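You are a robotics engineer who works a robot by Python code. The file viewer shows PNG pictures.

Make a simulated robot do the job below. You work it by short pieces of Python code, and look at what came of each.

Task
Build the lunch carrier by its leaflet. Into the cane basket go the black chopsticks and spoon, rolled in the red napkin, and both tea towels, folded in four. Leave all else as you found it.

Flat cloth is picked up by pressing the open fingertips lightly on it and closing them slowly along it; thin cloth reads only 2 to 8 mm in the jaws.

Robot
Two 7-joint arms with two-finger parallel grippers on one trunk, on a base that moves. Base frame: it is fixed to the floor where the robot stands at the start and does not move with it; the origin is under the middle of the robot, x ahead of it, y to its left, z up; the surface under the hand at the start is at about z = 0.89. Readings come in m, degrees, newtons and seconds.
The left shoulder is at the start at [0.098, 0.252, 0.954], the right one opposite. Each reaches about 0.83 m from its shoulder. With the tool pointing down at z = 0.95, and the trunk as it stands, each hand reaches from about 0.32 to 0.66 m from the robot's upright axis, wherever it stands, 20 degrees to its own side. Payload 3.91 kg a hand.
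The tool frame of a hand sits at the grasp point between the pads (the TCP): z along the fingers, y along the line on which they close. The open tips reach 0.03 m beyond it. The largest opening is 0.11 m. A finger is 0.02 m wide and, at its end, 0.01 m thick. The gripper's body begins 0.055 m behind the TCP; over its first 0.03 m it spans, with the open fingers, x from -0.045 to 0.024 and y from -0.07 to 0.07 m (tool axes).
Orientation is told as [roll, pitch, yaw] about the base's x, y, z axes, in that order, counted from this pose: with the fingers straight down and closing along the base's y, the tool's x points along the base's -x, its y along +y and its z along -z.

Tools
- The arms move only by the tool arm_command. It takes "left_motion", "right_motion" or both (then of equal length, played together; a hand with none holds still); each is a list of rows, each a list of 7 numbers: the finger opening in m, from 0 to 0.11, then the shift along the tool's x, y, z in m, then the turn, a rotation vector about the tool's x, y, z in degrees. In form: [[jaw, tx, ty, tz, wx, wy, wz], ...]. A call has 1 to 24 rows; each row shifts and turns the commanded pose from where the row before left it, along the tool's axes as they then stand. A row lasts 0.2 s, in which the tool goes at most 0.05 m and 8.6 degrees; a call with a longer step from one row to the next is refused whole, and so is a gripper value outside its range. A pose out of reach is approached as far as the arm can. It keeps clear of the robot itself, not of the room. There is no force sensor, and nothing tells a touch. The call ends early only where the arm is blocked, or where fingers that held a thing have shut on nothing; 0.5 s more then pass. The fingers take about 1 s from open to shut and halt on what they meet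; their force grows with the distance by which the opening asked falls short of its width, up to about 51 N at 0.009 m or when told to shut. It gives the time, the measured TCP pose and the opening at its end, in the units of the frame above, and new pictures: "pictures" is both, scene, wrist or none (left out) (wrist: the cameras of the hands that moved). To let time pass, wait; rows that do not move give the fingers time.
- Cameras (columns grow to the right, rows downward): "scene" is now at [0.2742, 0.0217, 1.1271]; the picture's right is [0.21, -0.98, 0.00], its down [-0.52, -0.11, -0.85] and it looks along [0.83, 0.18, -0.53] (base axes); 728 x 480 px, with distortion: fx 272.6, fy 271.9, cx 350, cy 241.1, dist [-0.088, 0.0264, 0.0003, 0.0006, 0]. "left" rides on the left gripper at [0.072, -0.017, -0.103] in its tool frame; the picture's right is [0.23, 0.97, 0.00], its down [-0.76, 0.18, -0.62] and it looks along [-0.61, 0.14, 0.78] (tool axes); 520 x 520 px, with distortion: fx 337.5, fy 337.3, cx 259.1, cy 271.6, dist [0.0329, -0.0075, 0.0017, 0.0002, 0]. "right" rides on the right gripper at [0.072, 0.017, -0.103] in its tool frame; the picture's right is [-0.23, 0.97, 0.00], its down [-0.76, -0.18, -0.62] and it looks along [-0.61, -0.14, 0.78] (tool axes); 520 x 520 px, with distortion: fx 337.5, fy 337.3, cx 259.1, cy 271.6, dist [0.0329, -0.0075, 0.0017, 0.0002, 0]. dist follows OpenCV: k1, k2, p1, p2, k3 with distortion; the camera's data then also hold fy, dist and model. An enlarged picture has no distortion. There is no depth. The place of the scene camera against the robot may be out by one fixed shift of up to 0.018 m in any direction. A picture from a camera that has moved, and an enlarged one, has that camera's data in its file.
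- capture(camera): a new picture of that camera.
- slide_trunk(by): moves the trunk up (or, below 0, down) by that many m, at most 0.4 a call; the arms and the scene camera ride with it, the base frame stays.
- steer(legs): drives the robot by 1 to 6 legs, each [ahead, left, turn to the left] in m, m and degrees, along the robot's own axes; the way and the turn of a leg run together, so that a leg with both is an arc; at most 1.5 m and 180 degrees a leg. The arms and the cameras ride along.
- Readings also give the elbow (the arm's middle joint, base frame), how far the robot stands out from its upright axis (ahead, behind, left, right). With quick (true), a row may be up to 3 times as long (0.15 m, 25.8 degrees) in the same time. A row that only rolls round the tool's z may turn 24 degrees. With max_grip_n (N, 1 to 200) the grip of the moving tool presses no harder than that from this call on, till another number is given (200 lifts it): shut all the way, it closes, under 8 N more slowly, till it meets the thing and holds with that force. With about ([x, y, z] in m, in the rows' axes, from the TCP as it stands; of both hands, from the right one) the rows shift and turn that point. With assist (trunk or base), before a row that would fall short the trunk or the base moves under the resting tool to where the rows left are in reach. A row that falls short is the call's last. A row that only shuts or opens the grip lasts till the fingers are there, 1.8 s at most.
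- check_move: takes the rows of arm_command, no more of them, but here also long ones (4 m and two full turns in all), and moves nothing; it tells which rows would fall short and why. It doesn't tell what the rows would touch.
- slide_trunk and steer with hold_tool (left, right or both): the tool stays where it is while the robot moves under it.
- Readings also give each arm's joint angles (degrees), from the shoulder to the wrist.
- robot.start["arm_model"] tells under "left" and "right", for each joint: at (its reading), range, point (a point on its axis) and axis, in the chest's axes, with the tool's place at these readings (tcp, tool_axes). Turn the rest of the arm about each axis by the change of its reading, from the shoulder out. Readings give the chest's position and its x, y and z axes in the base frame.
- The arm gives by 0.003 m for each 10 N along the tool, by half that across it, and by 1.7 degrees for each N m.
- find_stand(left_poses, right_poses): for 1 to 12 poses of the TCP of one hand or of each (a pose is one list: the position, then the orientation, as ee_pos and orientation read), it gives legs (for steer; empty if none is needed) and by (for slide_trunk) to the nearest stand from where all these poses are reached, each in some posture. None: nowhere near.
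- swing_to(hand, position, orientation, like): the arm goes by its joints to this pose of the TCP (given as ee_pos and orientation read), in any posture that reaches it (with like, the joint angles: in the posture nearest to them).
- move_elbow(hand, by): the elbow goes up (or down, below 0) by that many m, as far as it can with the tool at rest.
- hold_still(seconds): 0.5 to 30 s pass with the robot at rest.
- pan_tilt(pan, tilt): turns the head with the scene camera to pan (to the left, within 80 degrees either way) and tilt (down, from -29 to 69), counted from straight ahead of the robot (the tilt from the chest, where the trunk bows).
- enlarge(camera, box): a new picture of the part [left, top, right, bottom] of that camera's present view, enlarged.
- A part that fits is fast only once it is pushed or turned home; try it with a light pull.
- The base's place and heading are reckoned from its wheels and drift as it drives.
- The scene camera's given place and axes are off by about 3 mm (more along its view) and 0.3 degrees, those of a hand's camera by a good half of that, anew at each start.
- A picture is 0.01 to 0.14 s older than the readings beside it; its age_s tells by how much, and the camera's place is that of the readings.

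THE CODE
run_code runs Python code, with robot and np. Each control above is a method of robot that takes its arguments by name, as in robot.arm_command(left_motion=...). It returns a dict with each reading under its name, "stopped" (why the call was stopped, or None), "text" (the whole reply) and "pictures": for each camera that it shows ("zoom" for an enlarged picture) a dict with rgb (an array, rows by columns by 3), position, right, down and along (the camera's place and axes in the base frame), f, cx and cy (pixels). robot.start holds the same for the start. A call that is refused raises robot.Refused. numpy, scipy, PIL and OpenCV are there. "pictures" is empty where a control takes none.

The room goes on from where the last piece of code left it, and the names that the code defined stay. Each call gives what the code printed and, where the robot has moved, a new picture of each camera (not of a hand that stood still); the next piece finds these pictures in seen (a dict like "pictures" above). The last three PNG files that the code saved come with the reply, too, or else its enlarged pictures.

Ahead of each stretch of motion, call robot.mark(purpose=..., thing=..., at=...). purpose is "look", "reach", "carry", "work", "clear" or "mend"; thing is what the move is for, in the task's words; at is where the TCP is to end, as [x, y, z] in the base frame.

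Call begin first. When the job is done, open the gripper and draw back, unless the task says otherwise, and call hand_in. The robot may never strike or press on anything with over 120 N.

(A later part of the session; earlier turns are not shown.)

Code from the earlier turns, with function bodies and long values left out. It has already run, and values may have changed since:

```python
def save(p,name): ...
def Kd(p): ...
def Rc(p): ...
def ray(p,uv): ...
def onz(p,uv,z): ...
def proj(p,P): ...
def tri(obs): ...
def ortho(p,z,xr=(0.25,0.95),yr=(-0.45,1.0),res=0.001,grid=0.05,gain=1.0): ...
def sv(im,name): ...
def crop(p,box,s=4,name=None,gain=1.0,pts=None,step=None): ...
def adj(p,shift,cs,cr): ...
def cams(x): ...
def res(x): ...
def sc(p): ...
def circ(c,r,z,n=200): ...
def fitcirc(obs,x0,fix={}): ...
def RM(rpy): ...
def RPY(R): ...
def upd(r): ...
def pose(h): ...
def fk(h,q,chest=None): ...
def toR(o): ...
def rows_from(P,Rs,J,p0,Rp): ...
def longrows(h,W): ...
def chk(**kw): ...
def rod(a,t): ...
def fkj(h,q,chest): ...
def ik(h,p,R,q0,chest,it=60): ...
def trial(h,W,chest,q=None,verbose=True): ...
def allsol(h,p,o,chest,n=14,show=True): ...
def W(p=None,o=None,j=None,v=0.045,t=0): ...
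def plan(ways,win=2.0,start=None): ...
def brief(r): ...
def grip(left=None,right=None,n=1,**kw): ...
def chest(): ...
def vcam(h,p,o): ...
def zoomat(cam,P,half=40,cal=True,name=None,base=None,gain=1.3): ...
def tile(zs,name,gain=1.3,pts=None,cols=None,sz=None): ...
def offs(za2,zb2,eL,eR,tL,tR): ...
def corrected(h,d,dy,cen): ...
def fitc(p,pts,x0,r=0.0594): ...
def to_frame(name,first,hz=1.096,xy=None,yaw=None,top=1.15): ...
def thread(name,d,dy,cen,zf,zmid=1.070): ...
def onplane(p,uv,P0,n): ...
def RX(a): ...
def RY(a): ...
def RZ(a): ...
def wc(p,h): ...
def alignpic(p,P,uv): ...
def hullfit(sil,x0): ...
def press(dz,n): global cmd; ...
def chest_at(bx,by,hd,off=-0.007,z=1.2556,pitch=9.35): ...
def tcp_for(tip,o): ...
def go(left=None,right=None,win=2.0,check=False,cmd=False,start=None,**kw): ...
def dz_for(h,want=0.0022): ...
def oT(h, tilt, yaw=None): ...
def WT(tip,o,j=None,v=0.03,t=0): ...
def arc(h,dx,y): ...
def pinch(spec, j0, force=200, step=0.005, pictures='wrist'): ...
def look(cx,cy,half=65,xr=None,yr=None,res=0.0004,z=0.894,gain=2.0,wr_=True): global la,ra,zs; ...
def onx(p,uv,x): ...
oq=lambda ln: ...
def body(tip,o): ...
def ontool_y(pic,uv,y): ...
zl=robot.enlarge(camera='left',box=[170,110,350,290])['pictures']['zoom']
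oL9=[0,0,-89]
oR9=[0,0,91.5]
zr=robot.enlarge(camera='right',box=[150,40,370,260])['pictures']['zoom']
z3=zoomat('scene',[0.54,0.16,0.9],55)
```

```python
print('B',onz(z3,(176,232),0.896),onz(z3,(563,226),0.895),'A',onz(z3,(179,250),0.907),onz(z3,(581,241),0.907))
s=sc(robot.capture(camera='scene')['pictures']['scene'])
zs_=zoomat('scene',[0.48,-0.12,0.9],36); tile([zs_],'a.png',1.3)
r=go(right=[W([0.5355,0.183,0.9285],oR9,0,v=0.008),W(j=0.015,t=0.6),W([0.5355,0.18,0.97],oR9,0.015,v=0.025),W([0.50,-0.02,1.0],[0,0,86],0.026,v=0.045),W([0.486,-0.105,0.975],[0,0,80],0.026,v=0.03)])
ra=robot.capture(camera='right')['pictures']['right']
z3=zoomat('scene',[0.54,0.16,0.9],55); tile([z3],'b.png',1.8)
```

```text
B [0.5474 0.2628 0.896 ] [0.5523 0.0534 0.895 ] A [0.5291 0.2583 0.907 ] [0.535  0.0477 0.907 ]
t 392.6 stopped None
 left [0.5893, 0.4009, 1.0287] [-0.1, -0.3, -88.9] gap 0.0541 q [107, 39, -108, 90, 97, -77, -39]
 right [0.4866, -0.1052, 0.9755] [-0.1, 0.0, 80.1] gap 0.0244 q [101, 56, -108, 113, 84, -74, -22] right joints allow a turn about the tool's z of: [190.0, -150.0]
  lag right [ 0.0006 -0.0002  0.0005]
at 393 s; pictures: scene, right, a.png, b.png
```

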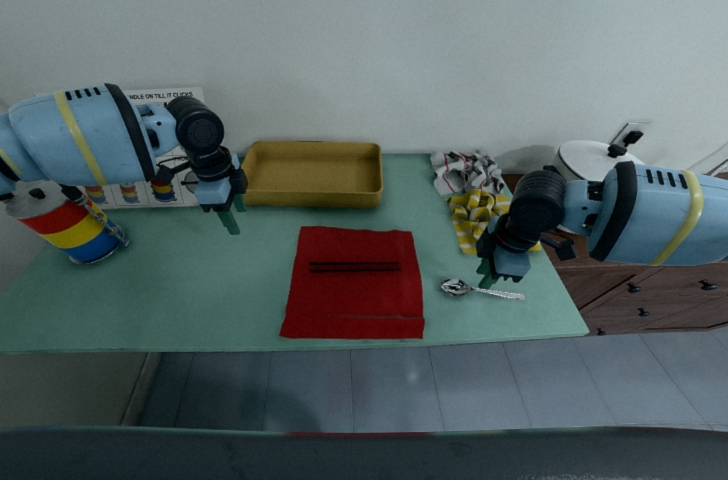

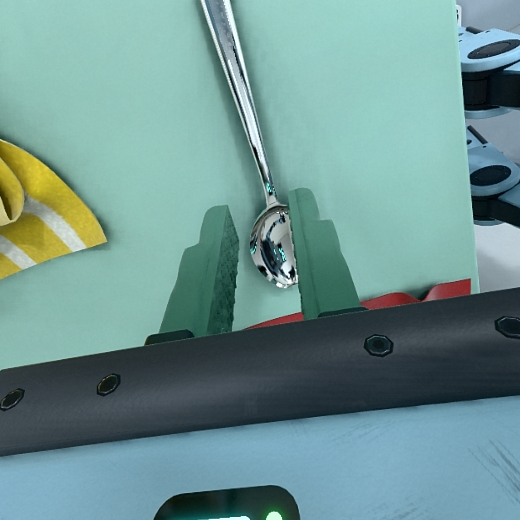

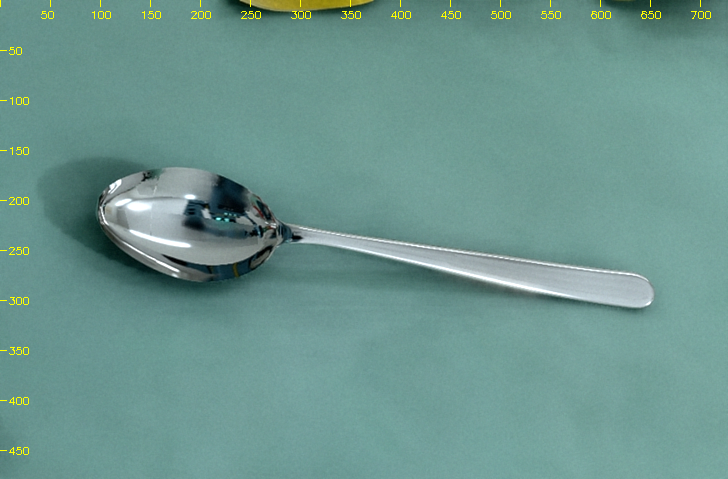

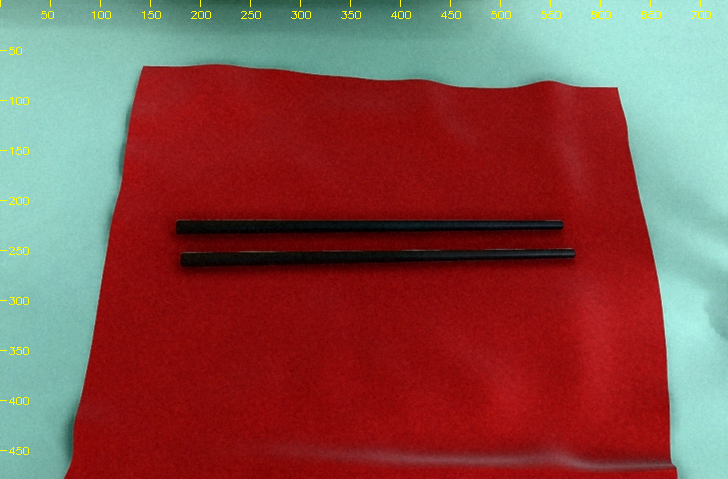

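```python
n_=onz(zs_,(295,235),0.902); e_=onz(zs_,(654,291),0.893); b_=onz(zs_,(98,212),0.902); m_=onz(zs_,(350,241),0.903)
print(n_,e_,b_,m_); u=(b_-e_)[:2]; u/=np.linalg.norm(u); yaw=np.degrees(np.arctan2(u[1],u[0])); print(yaw)
raw=wc(ra,'right'); print(onz(raw,(272,201),0.907),onz(raw,(216,3),0.903),tri([(raw,(272,201)),(zs_,(295,235))]))
g=n_[:2]-0.018*u+np.array([0.0055,0.005]); print(g)
robot.mark(purpose='reach',thing='spoon',at=[float(g[0]),float(g[1]),0.925])
oSp=[0,0,float(yaw)]
r=go(right=[W([g[0],g[1],0.945],oSp,0.026,v=0.02),W([g[0],g[1],0.925],oSp,0.026,v=0.01)])
zr=robot.enlarge(camera='right',box=[170,110,350,290])['pictures']['zoom']; tile([zr],'b.png',1.4)
```

```text
[ 0.4792 -0.0976  0.902 ] [ 0.4628 -0.2193  0.893 ] [ 0.488  -0.0316  0.902 ] [ 0.4764 -0.1153  0.903 ]
82.34297171649214
[ 0.4878 -0.0924  0.907 ] [ 0.4769 -0.1809  0.903 ] (array([ 0.4828, -0.0945,  0.906 ]), [0.0054, 0.0054])
[ 0.4823 -0.1104]
t 394.3 stopped None
 left [0.5893, 0.4009, 1.0291] [-0.1, -0.3, -88.9] gap 0.0541 q [107, 39, -108, 90, 97, -77, -39]
 right [0.4826, -0.11, 0.9254] [-0.1, 0.0, 82.2] gap 0.0244 q [95, 55, -110, 111, 79, -69, -24] right joints allow a turn about the tool's z of: [200.0, -150.0]
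  lag right [0.0003 0.0004 0.0004]
at 394 s; pictures: scene, right, b.png
```

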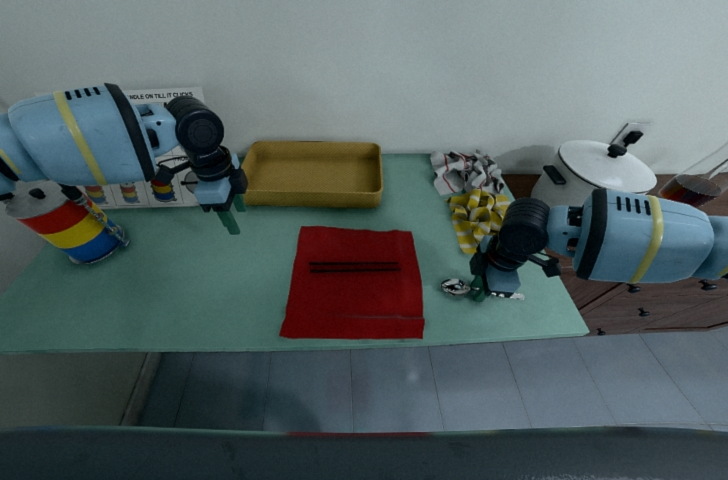

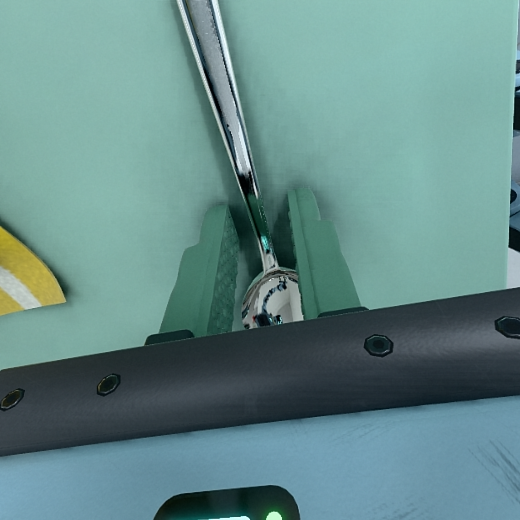

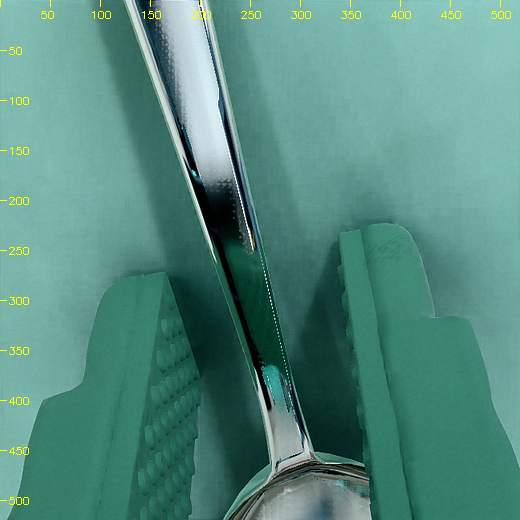

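```python
r=grip(right=0.0,max_grip_n=200)
robot.mark(purpose='carry',thing='spoon',at=[0.5455,0.172,0.9355])
r=go(right=[W([g[0],g[1],0.955],oSp,0,v=0.015),W([0.52,0.05,0.975],[0,0,88],0,v=0.04),W([0.545,0.168,0.96],oR9,0,v=0.03),W([0.5455,0.172,0.9358],oR9,0,v=0.008)])
zr=robot.enlarge(camera='right',box=[130,20,390,280])['pictures']['zoom']
z3=zoomat('scene',[0.54,0.16,0.9],40); tile([z3,zr],'b.png',1.6)
```

```text
t 394.8 stopped None
 left [0.5892, 0.4008, 1.0291] [-0.1, -0.3, -88.9] gap 0.0541 q [107, 39, -108, 90, 97, -77, -39]
 right [0.4825, -0.11, 0.9253] [-0.1, 0.0, 82.2] gap 0.005 q [95, 55, -110, 111, 79, -69, -24] right joints allow a turn about the tool's z of: [200.0, -150.0]
t 396.4 stopped stopped in row 5 (right hand): the held thing left the tool; the commanded pose is now the measured one
 left [0.5892, 0.4001, 1.0293] [-0.1, -0.3, -88.9] gap 0.0541 q [107, 39, -108, 90, 96, -77, -39]
 right [0.4966, -0.0455, 0.9635] [-0.1, 0.0, 84.9] gap 0.0 q [99, 46, -107, 110, 83, -74, -20] right joints allow a turn about the tool's z of: [190.0, -150.0] stopped in row 5 (right hand): the held thing left the tool; the commanded pose is now the measured one
  lag right [0. 0. 0.]
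at 396 s; pictures: scene, right, b.png
```

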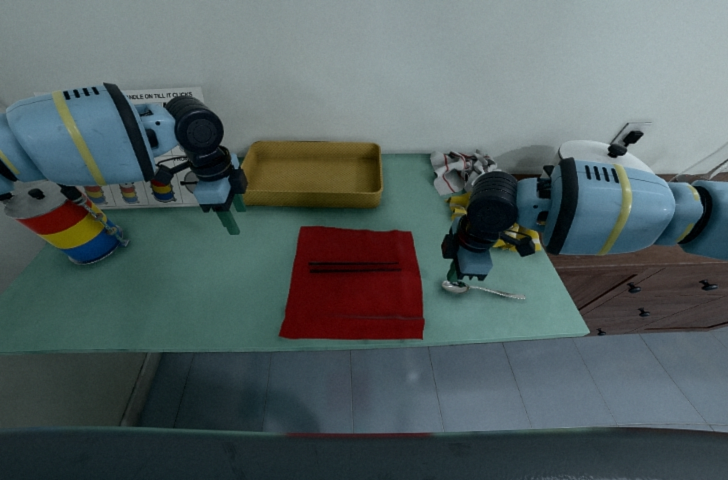

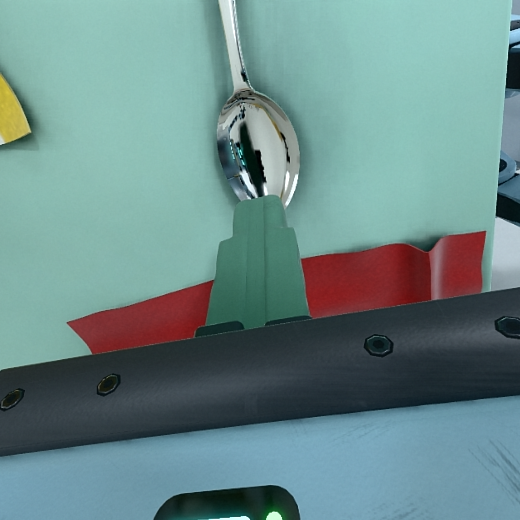

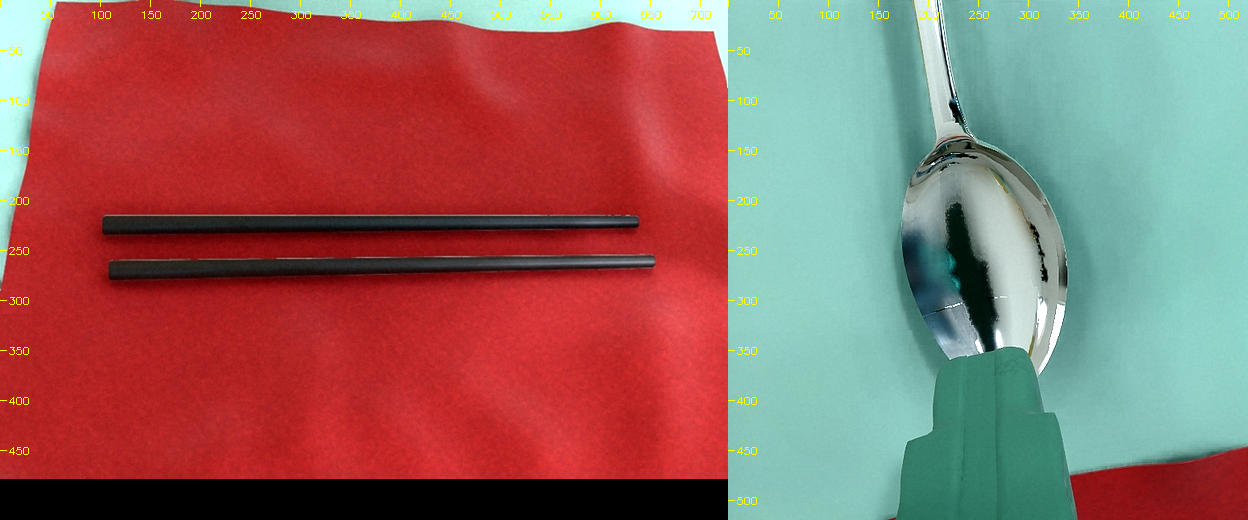

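```python
zs_=zoomat('scene',[0.48,-0.12,0.9],36)
ra=robot.capture(camera='right')['pictures']['right']
tile([zs_,ra],'a.png',1.3)
```

```text
at 396 s; pictures: a.png
```

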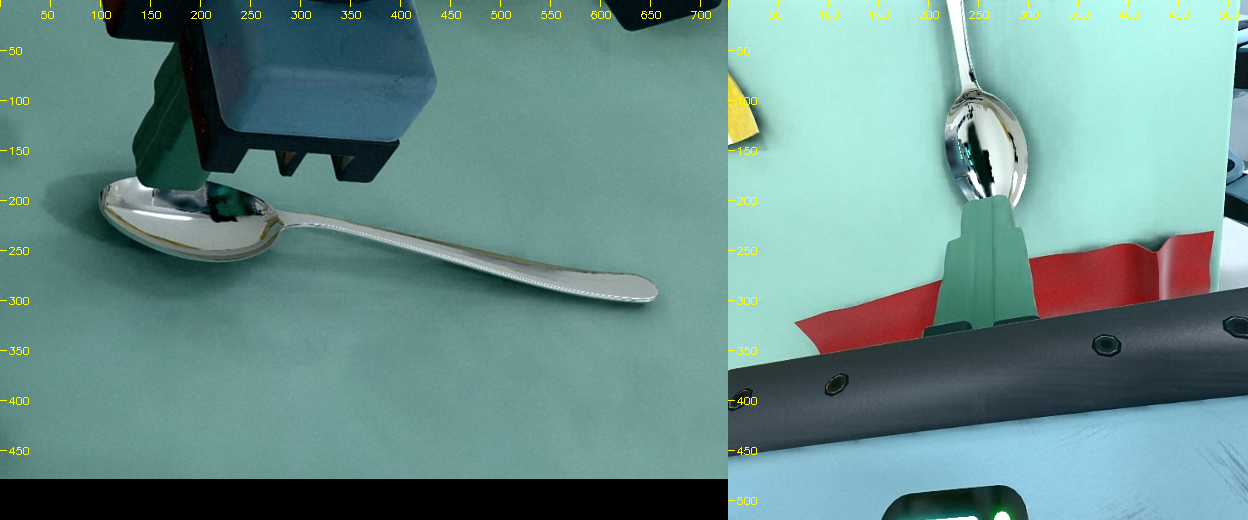

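```python
b_=onz(zs_,(100,200),0.902); n_=onz(zs_,(285,221),0.903); e_=onz(zs_,(657,291),0.893)
u=(b_-e_)[:2]; u/=np.linalg.norm(u); yaw=float(np.degrees(np.arctan2(u[1],u[0]))); c=(b_+n_)[:2]/2
raw=wc(ra,'right'); cr=(onz(raw,(217,145),0.902)+onz(raw,(299,150),0.912))/2
print(b_,n_,e_,yaw,c,cr)
g=c-0.004*u+np.array([0.0055,0.005]); print(g); oSp=[0,0,yaw]
robot.mark(purpose='mend',thing='spoon',at=[float(g[0]),float(g[1]),0.9255])
r=go(right=[W([g[0],g[1]+0.004,0.955],oSp,0.058,t=0.6),W([g[0],g[1],0.9255],oSp,0.058,v=0.012)])
zr=robot.enlarge(camera='right',box=[130,80,390,340])['pictures']['zoom']; tile([zr],'b.png',1.4)
```

```text
[ 0.4924 -0.0337  0.902 ] [ 0.4837 -0.0955  0.903 ] [ 0.4624 -0.2207  0.893 ] 80.88798865897591 [ 0.488  -0.0646] [ 0.4941 -0.0675  0.907 ]
[ 0.4929 -0.0636]
t 397.8 stopped None
 left [0.5895, 0.4006, 1.0289] [-0.1, -0.3, -88.9] gap 0.0541 q [107, 39, -108, 90, 96, -77, -39]
 right [0.4934, -0.0634, 0.925] [-0.1, 0.0, 81.1] gap 0.0578 q [95, 48, -109, 109, 79, -70, -18] right joints allow a turn about the tool's z of: [190.0, -150.0]
  lag right [ 0.0005  0.0002 -0.0005]
at 398 s; pictures: scene, right, b.png
```

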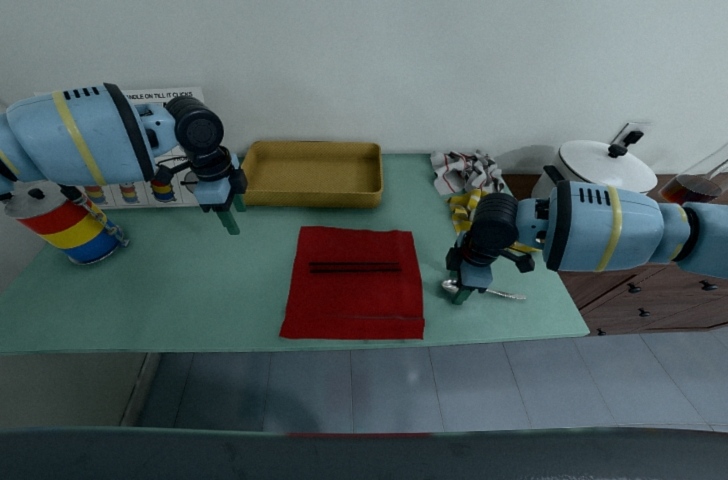

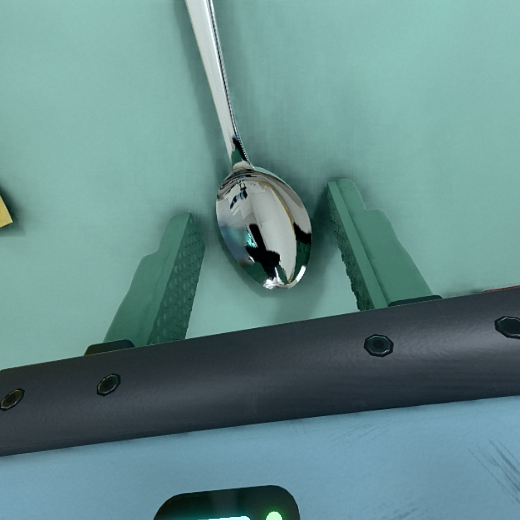

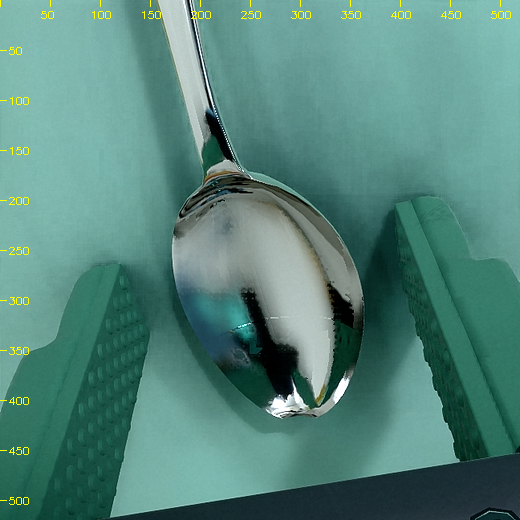

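```python
r=grip(right=0.0,max_grip_n=20)
r=go(right=[W([g[0],g[1],0.948],oSp,0,v=0.008)])
zr=robot.enlarge(camera='right',box=[130,60,390,320])['pictures']['zoom']
zs2=zoomat('scene',[0.48,-0.12,0.91],36); tile([zs2,zr],'b.png',1.4)
```

```text
t 399.2 stopped None
 left [0.5895, 0.4006, 1.0289] [-0.1, -0.3, -88.9] gap 0.0541 q [107, 39, -108, 90, 96, -77, -39]
 right [0.4934, -0.0636, 0.9249] [-0.1, 0.0, 81.1] gap 0.0378 q [95, 48, -109, 109, 79, -70, -18] right joints allow a turn about the tool's z of: [190.0, -150.0]
t 400.6 stopped None
 left [0.5895, 0.4006, 1.0288] [-0.1, -0.3, -88.9] gap 0.0541 q [107, 39, -108, 90, 96, -77, -39]
 right [0.4925, -0.0629, 0.9485] [-0.1, 0.0, 81.0] gap 0.0376 q [97, 48, -107, 111, 81, -73, -17] right joints allow a turn about the tool's z of: [190.0, -150.0]
  lag right [-0.0004  0.0007  0.0005]
at 401 s; pictures: scene, right, b.png
```

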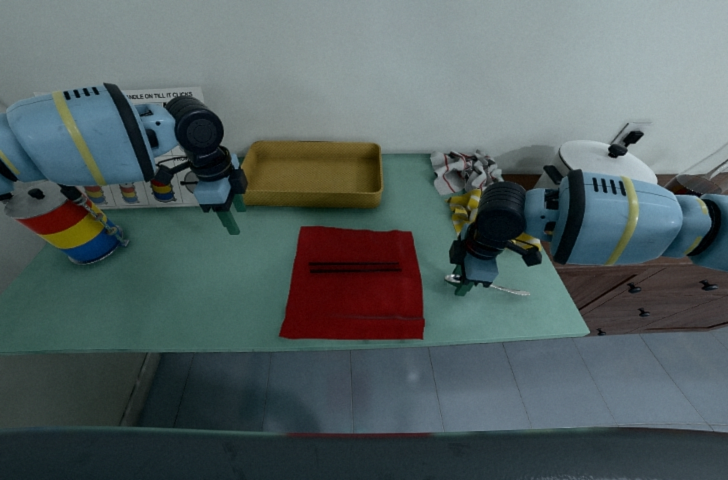

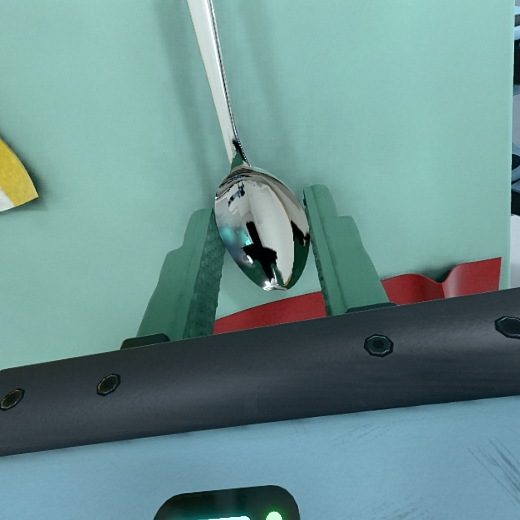

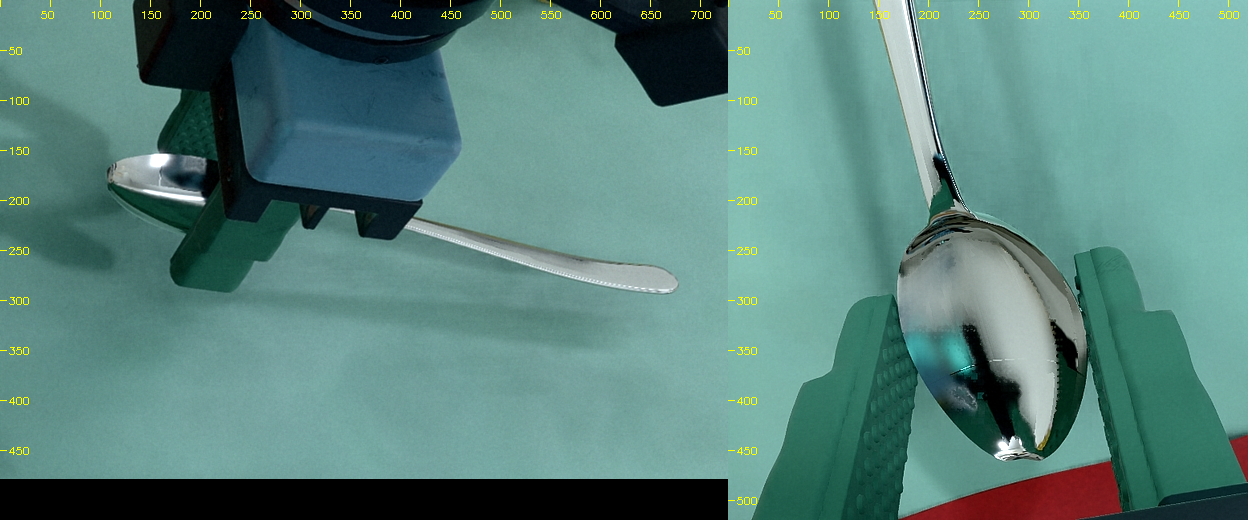

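```python
b_=onz(zs2,(108,176),0.926); e_=onz(zs2,(677,282),0.913); u=(b_-e_)[:2]; ya=float(np.degrees(np.arctan2(u[1],u[0]))); print(b_,e_,ya,np.linalg.norm(u))
yT=yaw+(91.5-ya); oT_=[0,0,yT]; print(yT)
robot.mark(purpose='carry',thing='spoon',at=[0.5445,0.221,0.932])
r=go(right=[W([0.50,-0.02,0.962],[0,0,yaw+3],0,v=0.025),W([0.538,0.17,0.965],oT_,0,v=0.035),W([0.5445,0.221,0.955],oT_,0,v=0.02),W([0.5445,0.221,0.9325],oT_,0,v=0.008)])
zr=robot.enlarge(camera='right',box=[110,0,410,300])['pictures']['zoom']
z3=zoomat('scene',[0.54,0.16,0.9],40); tile([z3,zr],'b.png',1.6)
```

```text
[ 0.4935 -0.0339  0.926 ] [ 0.461  -0.2199  0.913 ] 80.0788233697309 0.1888993462789089
92.30916528924502
t 403.8 stopped None
 left [0.5893, 0.4006, 1.0292] [-0.1, -0.3, -88.9] gap 0.0541 q [107, 39, -108, 90, 96, -77, -39]
 right [0.5458, 0.2209, 0.9333] [-0.1, 0.1, 91.8] gap 0.0376 q [91, 0, -102, 71, 86, -76, -20] right joints allow a turn about the tool's z of: [190.0, -150.0]
  lag right [ 0.0013 -0.0001  0.0008]
at 404 s; pictures: scene, right, b.png
```

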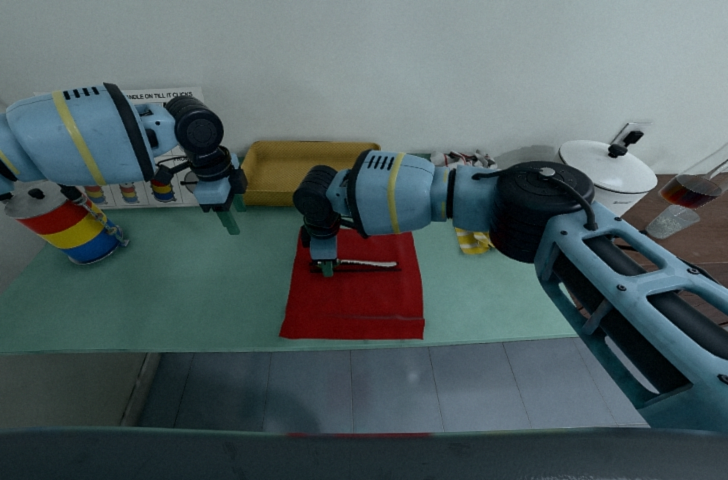

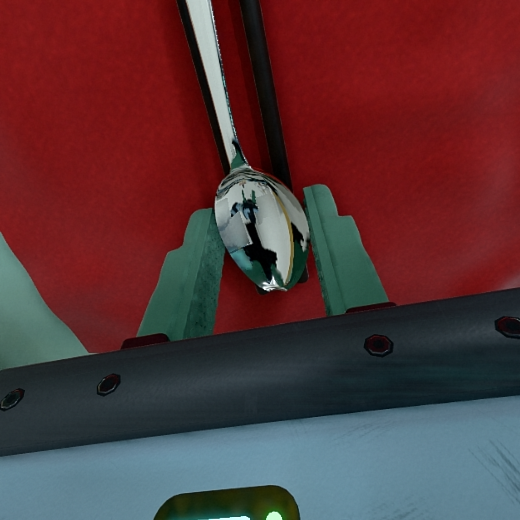

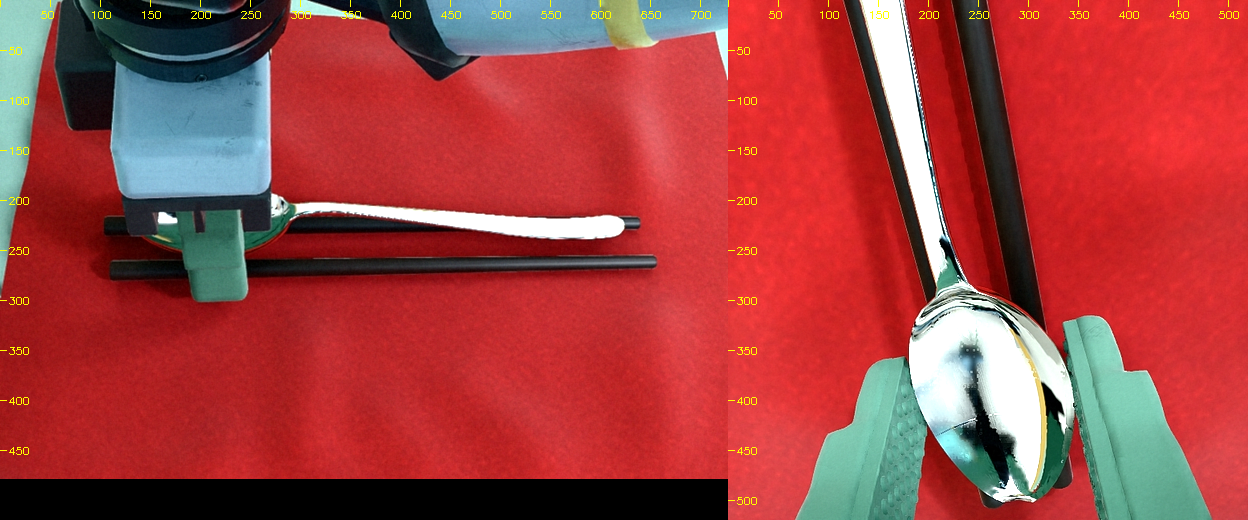

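```python
robot.mark(purpose='clear',thing='spoon',at=[0.5445,0.221,0.975])
r=go(right=[W(j=0.05,t=0.6),W([0.5445,0.218,0.975],oT_,0.052,v=0.025)],max_grip_n=200)
robot.mark(purpose='reach',thing='red napkin',at=[0.615,0.031,0.9228])
oL9=[0,0,-92]; oR9=[0,0,88]
r=go(right=[W([0.59,0.09,0.995],oR9,0.055,v=0.045),W([0.615,0.031,0.965],oR9,0.055,v=0.03)],left=[W([0.605,0.35,1.01],oL9,0.055),W([0.6235,0.277,0.962],oL9,0.055,v=0.03)])
la=wc(robot.capture(camera='left')['pictures']['left'],'left'); ra=wc(robot.capture(camera='right')['pictures']['right'],'right')
z3=zoomat('scene',[0.56,0.16,0.9],50); tile([z3],'b.png',1.8)
sv(np.hstack([ortho(la,0.893,xr=(0.53,0.70),yr=(0.21,0.33),res=0.0003,grid=0.02,gain=1.5),ortho(ra,0.897,xr=(0.53,0.70),yr=(-0.02,0.10),res=0.0003,grid=0.02,gain=1.5)]),'o2.png')
```

```text
t 405.7 stopped None
 left [0.5894, 0.4006, 1.0288] [-0.1, -0.3, -88.9] gap 0.0541 q [107, 39, -108, 90, 97, -77, -39]
 right [0.5443, 0.2181, 0.9732] [0.1, 0.1, 92.4] gap 0.0514 q [95, 2, -101, 74, 89, -78, -20] right joints allow a turn about the tool's z of: [190.0, -150.0]
  lag right [-0.0002  0.0001 -0.0018]
t 408.0 stopped None
 left [0.6233, 0.2765, 0.9625] [0.2, 0.1, -92.1] gap 0.0541 q [98, 18, -108, 72, 95, -73, -38]
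 right [0.6161, 0.0306, 0.9644] [0.2, -0.1, 88.3] gap 0.0544 q [95, 24, -101, 76, 90, -77, -36] left joints allow a turn about the tool's z of: [130.0, -210.0] right joints allow a turn about the tool's z of: [200.0, -130.0]
  lag left [-0.0002 -0.0005  0.0005]
  lag right [ 0.0011 -0.0004 -0.0006]
at 408 s; pictures: scene, right, left, b.png, o2.png
```

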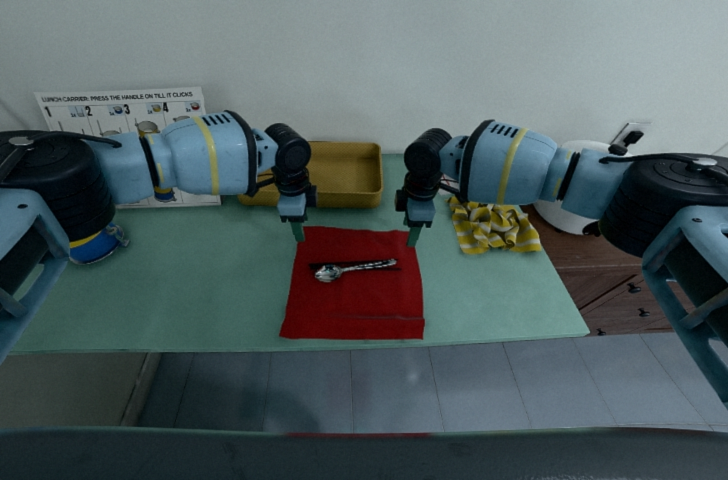

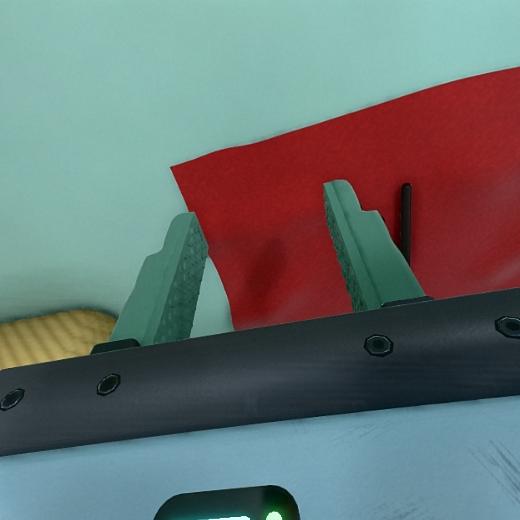

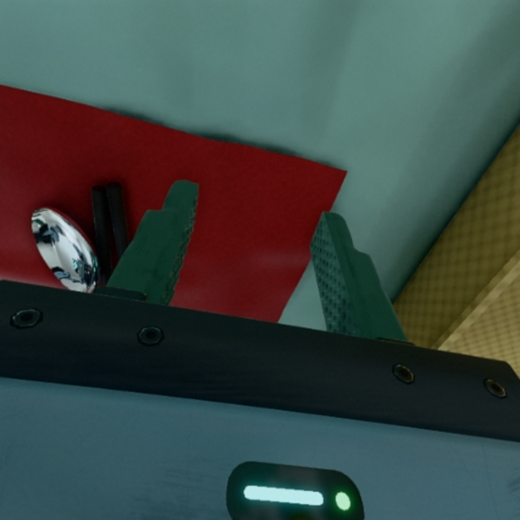

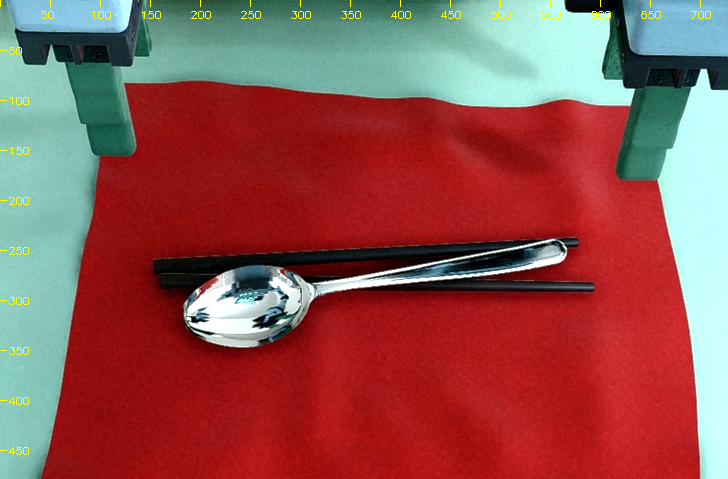

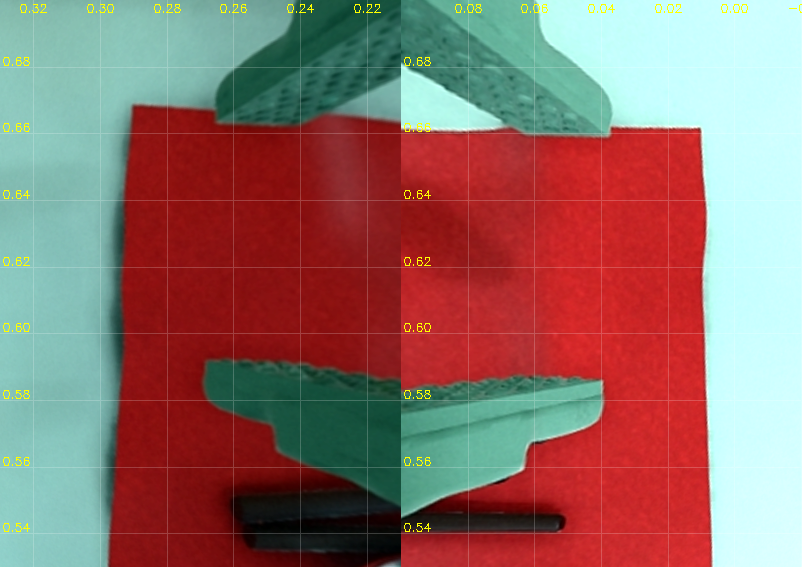

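```python
r=go(left=[W([0.626,0.277,0.93],oL9,0.055,v=0.018),W([0.626,0.277,0.9188],oL9,0.055,v=0.008)],right=[W([0.6155,0.028,0.934],oR9,0.055,v=0.018),W([0.6155,0.028,0.9228],oR9,0.055,v=0.008)])
print(dz_for('left'),dz_for('right'))
robot.mark(purpose='work',thing='red napkin',at=[0.589,0.028,0.9228])
r=pinch({'left':([-0.026,0.001,0],dz_for('left')),'right':([-0.026,0.001,0],dz_for('right'))},0.055)
zl=robot.enlarge(camera='left',box=[130,90,370,330])['pictures']['zoom']; zr=robot.enlarge(camera='right',box=[150,90,390,330])['pictures']['zoom']
tile([zl,zr],'a.png',1.8)
z3=zoomat('scene',[0.56,0.16,0.9],50); tile([z3],'b.png',1.8)
```

```text
t 409.4 stopped None
 left [0.626, 0.2775, 0.9212] [-0.1, 0.0, -92.0] gap 0.0541 q [94, 16, -108, 67, 93, -70, -41]
 right [0.6156, 0.0283, 0.9267] [-0.2, -0.1, 87.8] gap 0.0543 q [91, 23, -102, 73, 87, -73, -36] left joints allow a turn about the tool's z of: [130.0, -210.0] right joints allow a turn about the tool's z of: [210.0, -130.0]
  lag left [0.     0.0005 0.0024]
  lag right [0.0001 0.0003 0.0039]
0.0001999999999999576 0.0017000000000002365
t 412.0 stopped None
 left [0.5998, 0.278, 0.921] [0.1, -0.3, -91.7] gap 0.0019 q [95, 19, -110, 76, 91, -69, -34]
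 right [0.5894, 0.0299, 0.9263] [-0.3, -0.4, 87.8] gap 0.0018 q [92, 26, -104, 82, 86, -72, -31] left joints allow a turn about the tool's z of: [130.0, -210.0] right joints allow a turn about the tool's z of: [200.0, -140.0]
  lag left [-0.0002  0.      0.002 ]
  lag right [-0.0001  0.0009  0.0018]
at 412 s; pictures: scene, right, left, a.png, b.png
```

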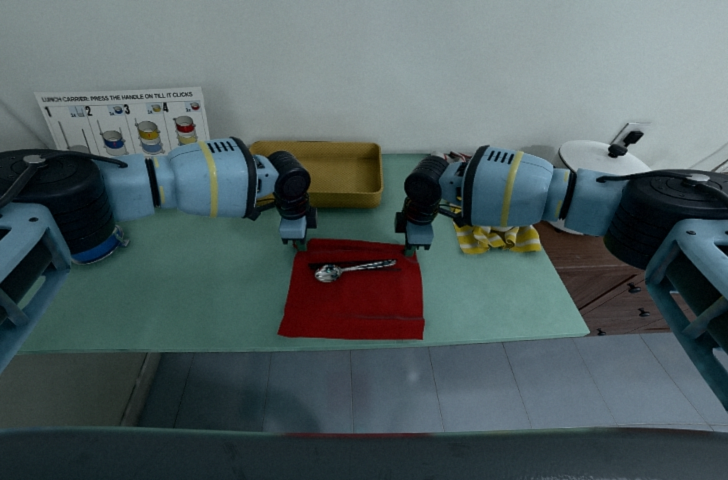

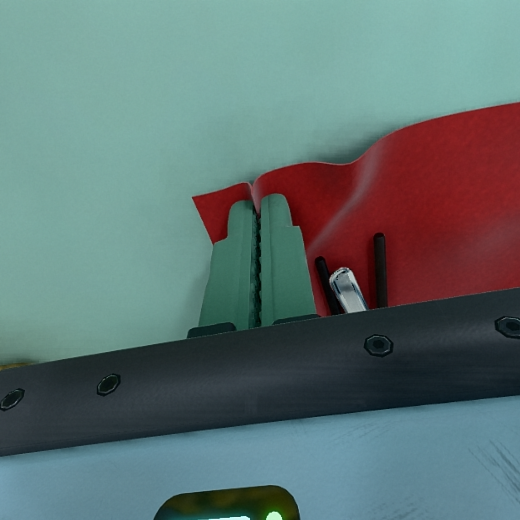

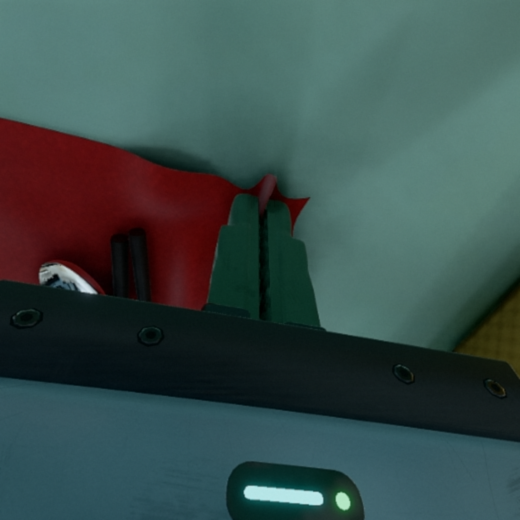

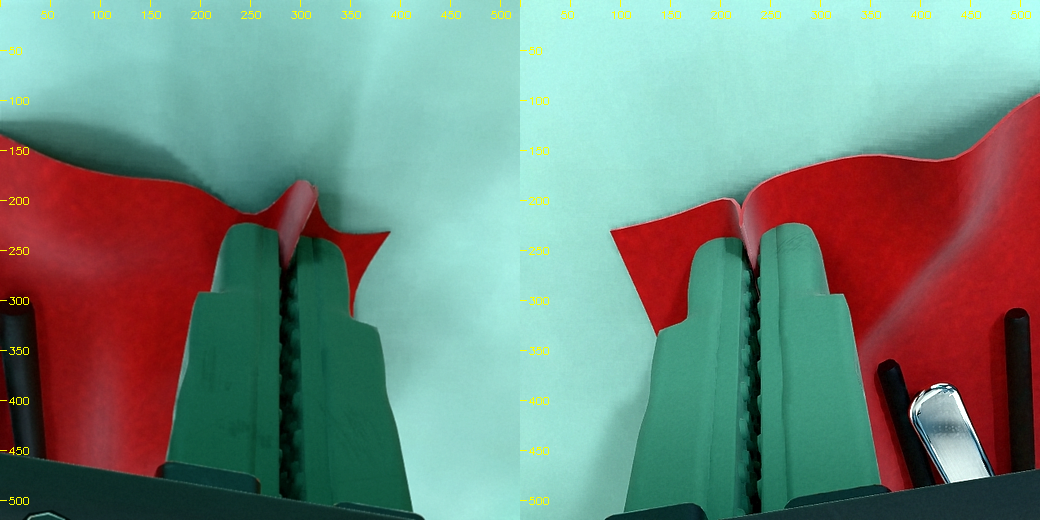

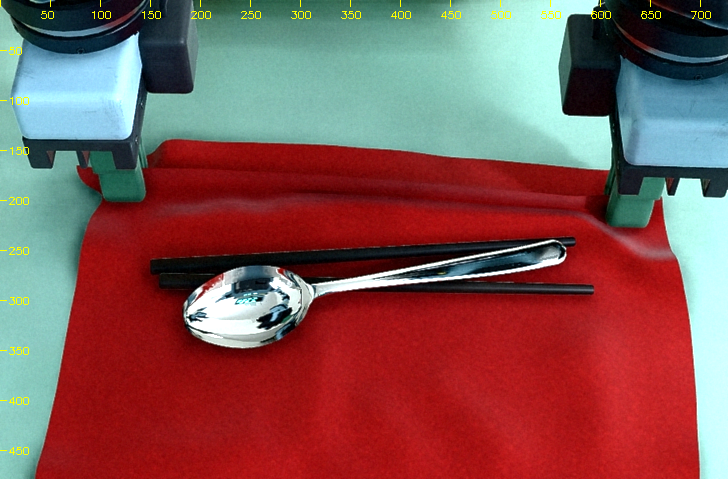

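```python
L=[WT([0.593,0.278,0.915],oT('left',5,-92),0,v=0.012),WT([0.565,0.279,0.935],oT('left',14,-91),0,v=0.014),WT([0.535,0.28,0.932],oT('left',24,-90),0,v=0.014),WT([0.512,0.28,0.917],oT('left',32,-90),0,v=0.01)]
R_=[WT([0.584,0.029,0.915],oT('right',5,88),0,v=0.012),WT([0.565,0.028,0.93],oT('right',14,89),0,v=0.014),WT([0.542,0.027,0.929],oT('right',24,90),0,v=0.014),WT([0.524,0.027,0.918],oT('right',32,90),0,v=0.01)]
trial('left',[(w['p'],w['o']) for w in L[-1:]],chest()); trial('right',[(w['p'],w['o']) for w in R_[-1:]],chest())
robot.mark(purpose='work',thing='red napkin',at=list(map(float,R_[-1]['p'])))
r=go(left=L,right=R_,cmd=True)
zl=robot.enlarge(camera='left',box=[130,90,370,330])['pictures']['zoom']; zr=robot.enlarge(camera='right',box=[150,90,390,330])['pictures']['zoom']
tile([zl,zr],'a.png',1.8)
z3=zoomat('scene',[0.54,0.16,0.9],50); tile([z3],'b.png',1.8)
```

```text
[0.4961 0.28   0.9424]  err 0.000 marg 22 j4 [  91.   32. -110.  122.   38.  -79.   13.] elbow [0.39 0.57 1.2 ]
   [0.5081 0.027  0.9434]  err 0.000 marg 22 j4 [  88.   39. -106.  122.   37.  -77.    5.] elbow [ 0.37 -0.27  1.19]
t 415.0 stopped None
 left [0.4962, 0.2794, 0.9437] [31.6, -0.3, -90.2] gap 0.0019 q [100, 28, -119, 122, 41, -73, 20]
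 right [0.5074, 0.0282, 0.9445] [-31.8, -0.5, 90.2] gap 0.0018 q [94, 37, -113, 122, 38, -73, 10] left joints allow a turn about the tool's z of: [220.0, -240.0] right joints allow a turn about the tool's z of: [250.0, -210.0]
  lag left [ 0.0001 -0.0006  0.0013]
  lag right [-0.0007  0.0012  0.0011]
at 415 s; pictures: scene, right, left, a.png, b.png
```

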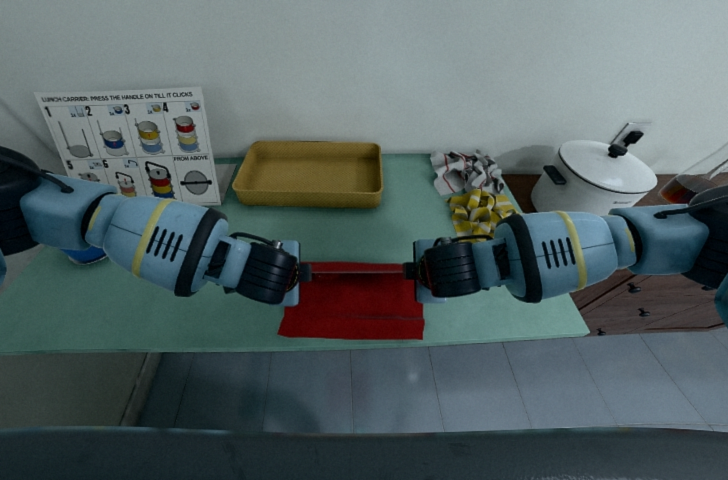

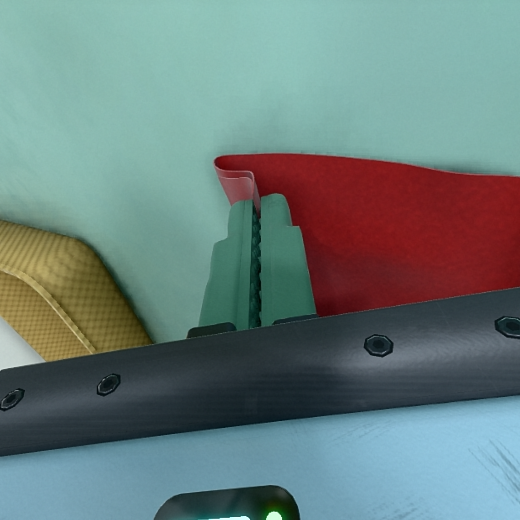

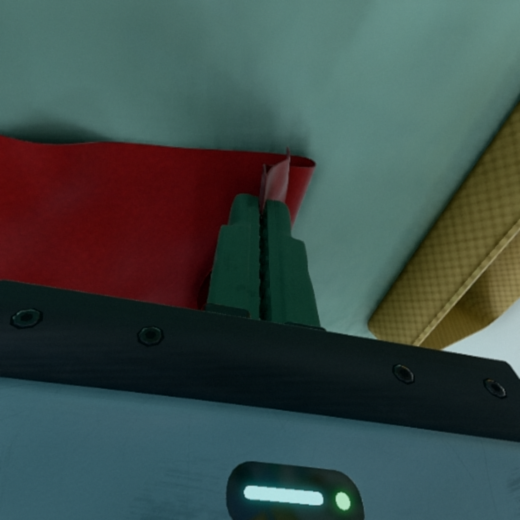

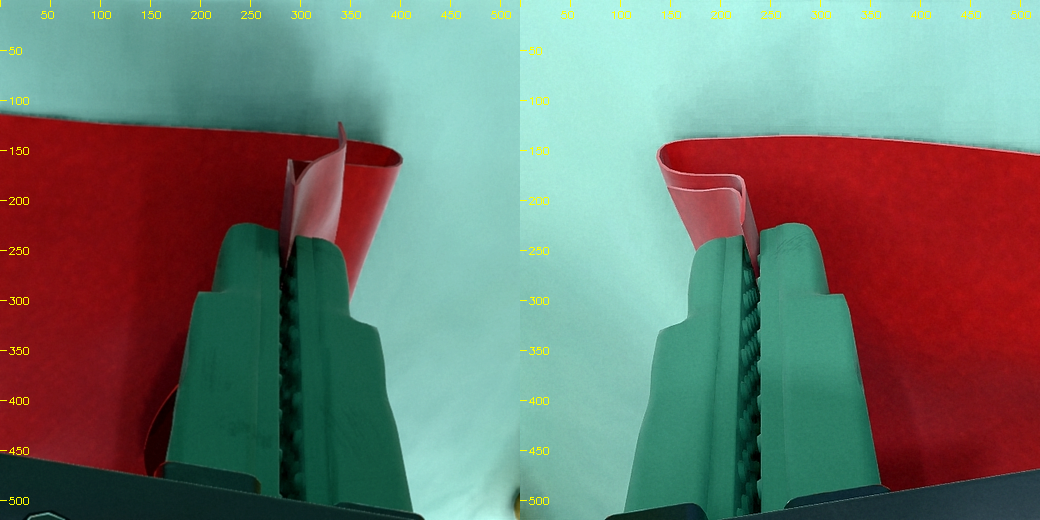

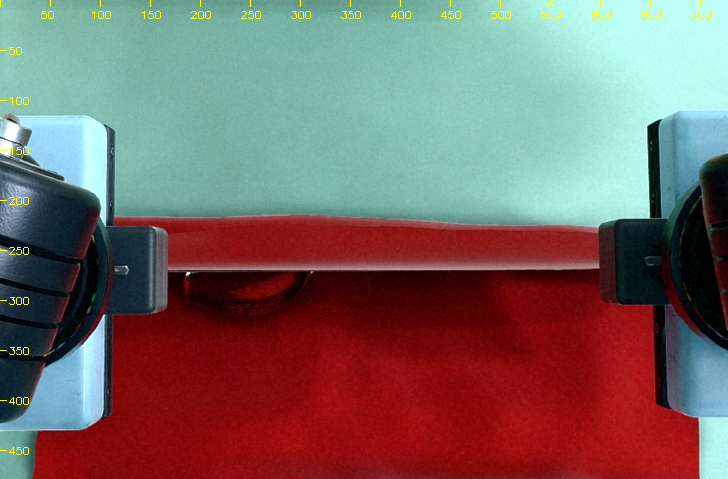

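```python
oLa=oT('left',32,-90); oRa=oT('right',32,90)
L=[WT([0.502,0.279,0.903],oLa,0,v=0.008),WT([0.502,0.279,0.906],oLa,0.016,t=0.6),WT([0.48,0.283,0.912],oT('left',28,-90),0.02,v=0.012),WT([0.455,0.286,0.945],oT('left',14,-90),0.04,v=0.025),W([0.425,0.288,0.975],[0,0,-89],0.055,v=0.025)]
R_=[WT([0.516,0.028,0.907],oRa,0,v=0.008),WT([0.516,0.028,0.91],oRa,0.016,t=0.6),WT([0.494,0.024,0.916],oT('right',28,90),0.02,v=0.012),WT([0.465,0.03,0.949],oT('right',14,90),0.04,v=0.025),W([0.425,0.04,0.979],[0,0,91],0.055,v=0.025)]
trial('left',[(w['p'],w['o']) for w in L[-3:]],chest())
robot.mark(purpose='clear',thing='red napkin',at=[0.425,0.04,0.979])
r=go(left=L,right=R_,cmd=True)
la=wc(robot.capture(camera='left')['pictures']['left'],'left'); ra=wc(robot.capture(camera='right')['pictures']['right'],'right')
z3=zoomat('scene',[0.5,0.16,0.9],55); tile([z3],'b.png',1.9)
sv(np.hstack([ortho(la,0.893,xr=(0.35,0.58),yr=(0.22,0.34),res=0.0003,grid=0.02,gain=1.5),ortho(ra,0.897,xr=(0.35,0.58),yr=(-0.02,0.10),res=0.0003,grid=0.02,gain=1.5)]),'o2.png')
```

```text
[0.4659 0.283  0.9385]  err 0.000 marg 18 j4 [  90.   32. -110.  126.   40.  -80.   14.] elbow [0.39 0.58 1.2 ]
   [0.4477 0.286  0.9741]  err 0.000 marg 18 j4 [  96.   34. -105.  126.   63.  -79.    6.] elbow [0.39 0.59 1.23]
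   [0.425, 0.288, 0.975] [0, 0, -89] err 0.000 marg 22 j4 [  97.   34. -104.  122.   80.  -78.   -0.] elbow [0.39 0.59 1.23]
t 418.1 stopped None
 left [0.4249, 0.2876, 0.9758] [-0.2, 0.0, -88.9] gap 0.0532 q [104, 32, -112, 122, 83, -71, 1]
 right [0.4242, 0.0405, 0.9795] [0.2, -0.2, 90.9] gap 0.0558 q [98, 37, -105, 123, 81, -77, -4] left joints allow a turn about the tool's z of: [170.0, -170.0] right joints allow a turn about the tool's z of: [180.0, -170.0]
  lag left [-0.0001 -0.0004  0.0008]
  lag right [-0.0008  0.0005  0.0005]
at 418 s; pictures: scene, right, left, b.png, o2.png
```

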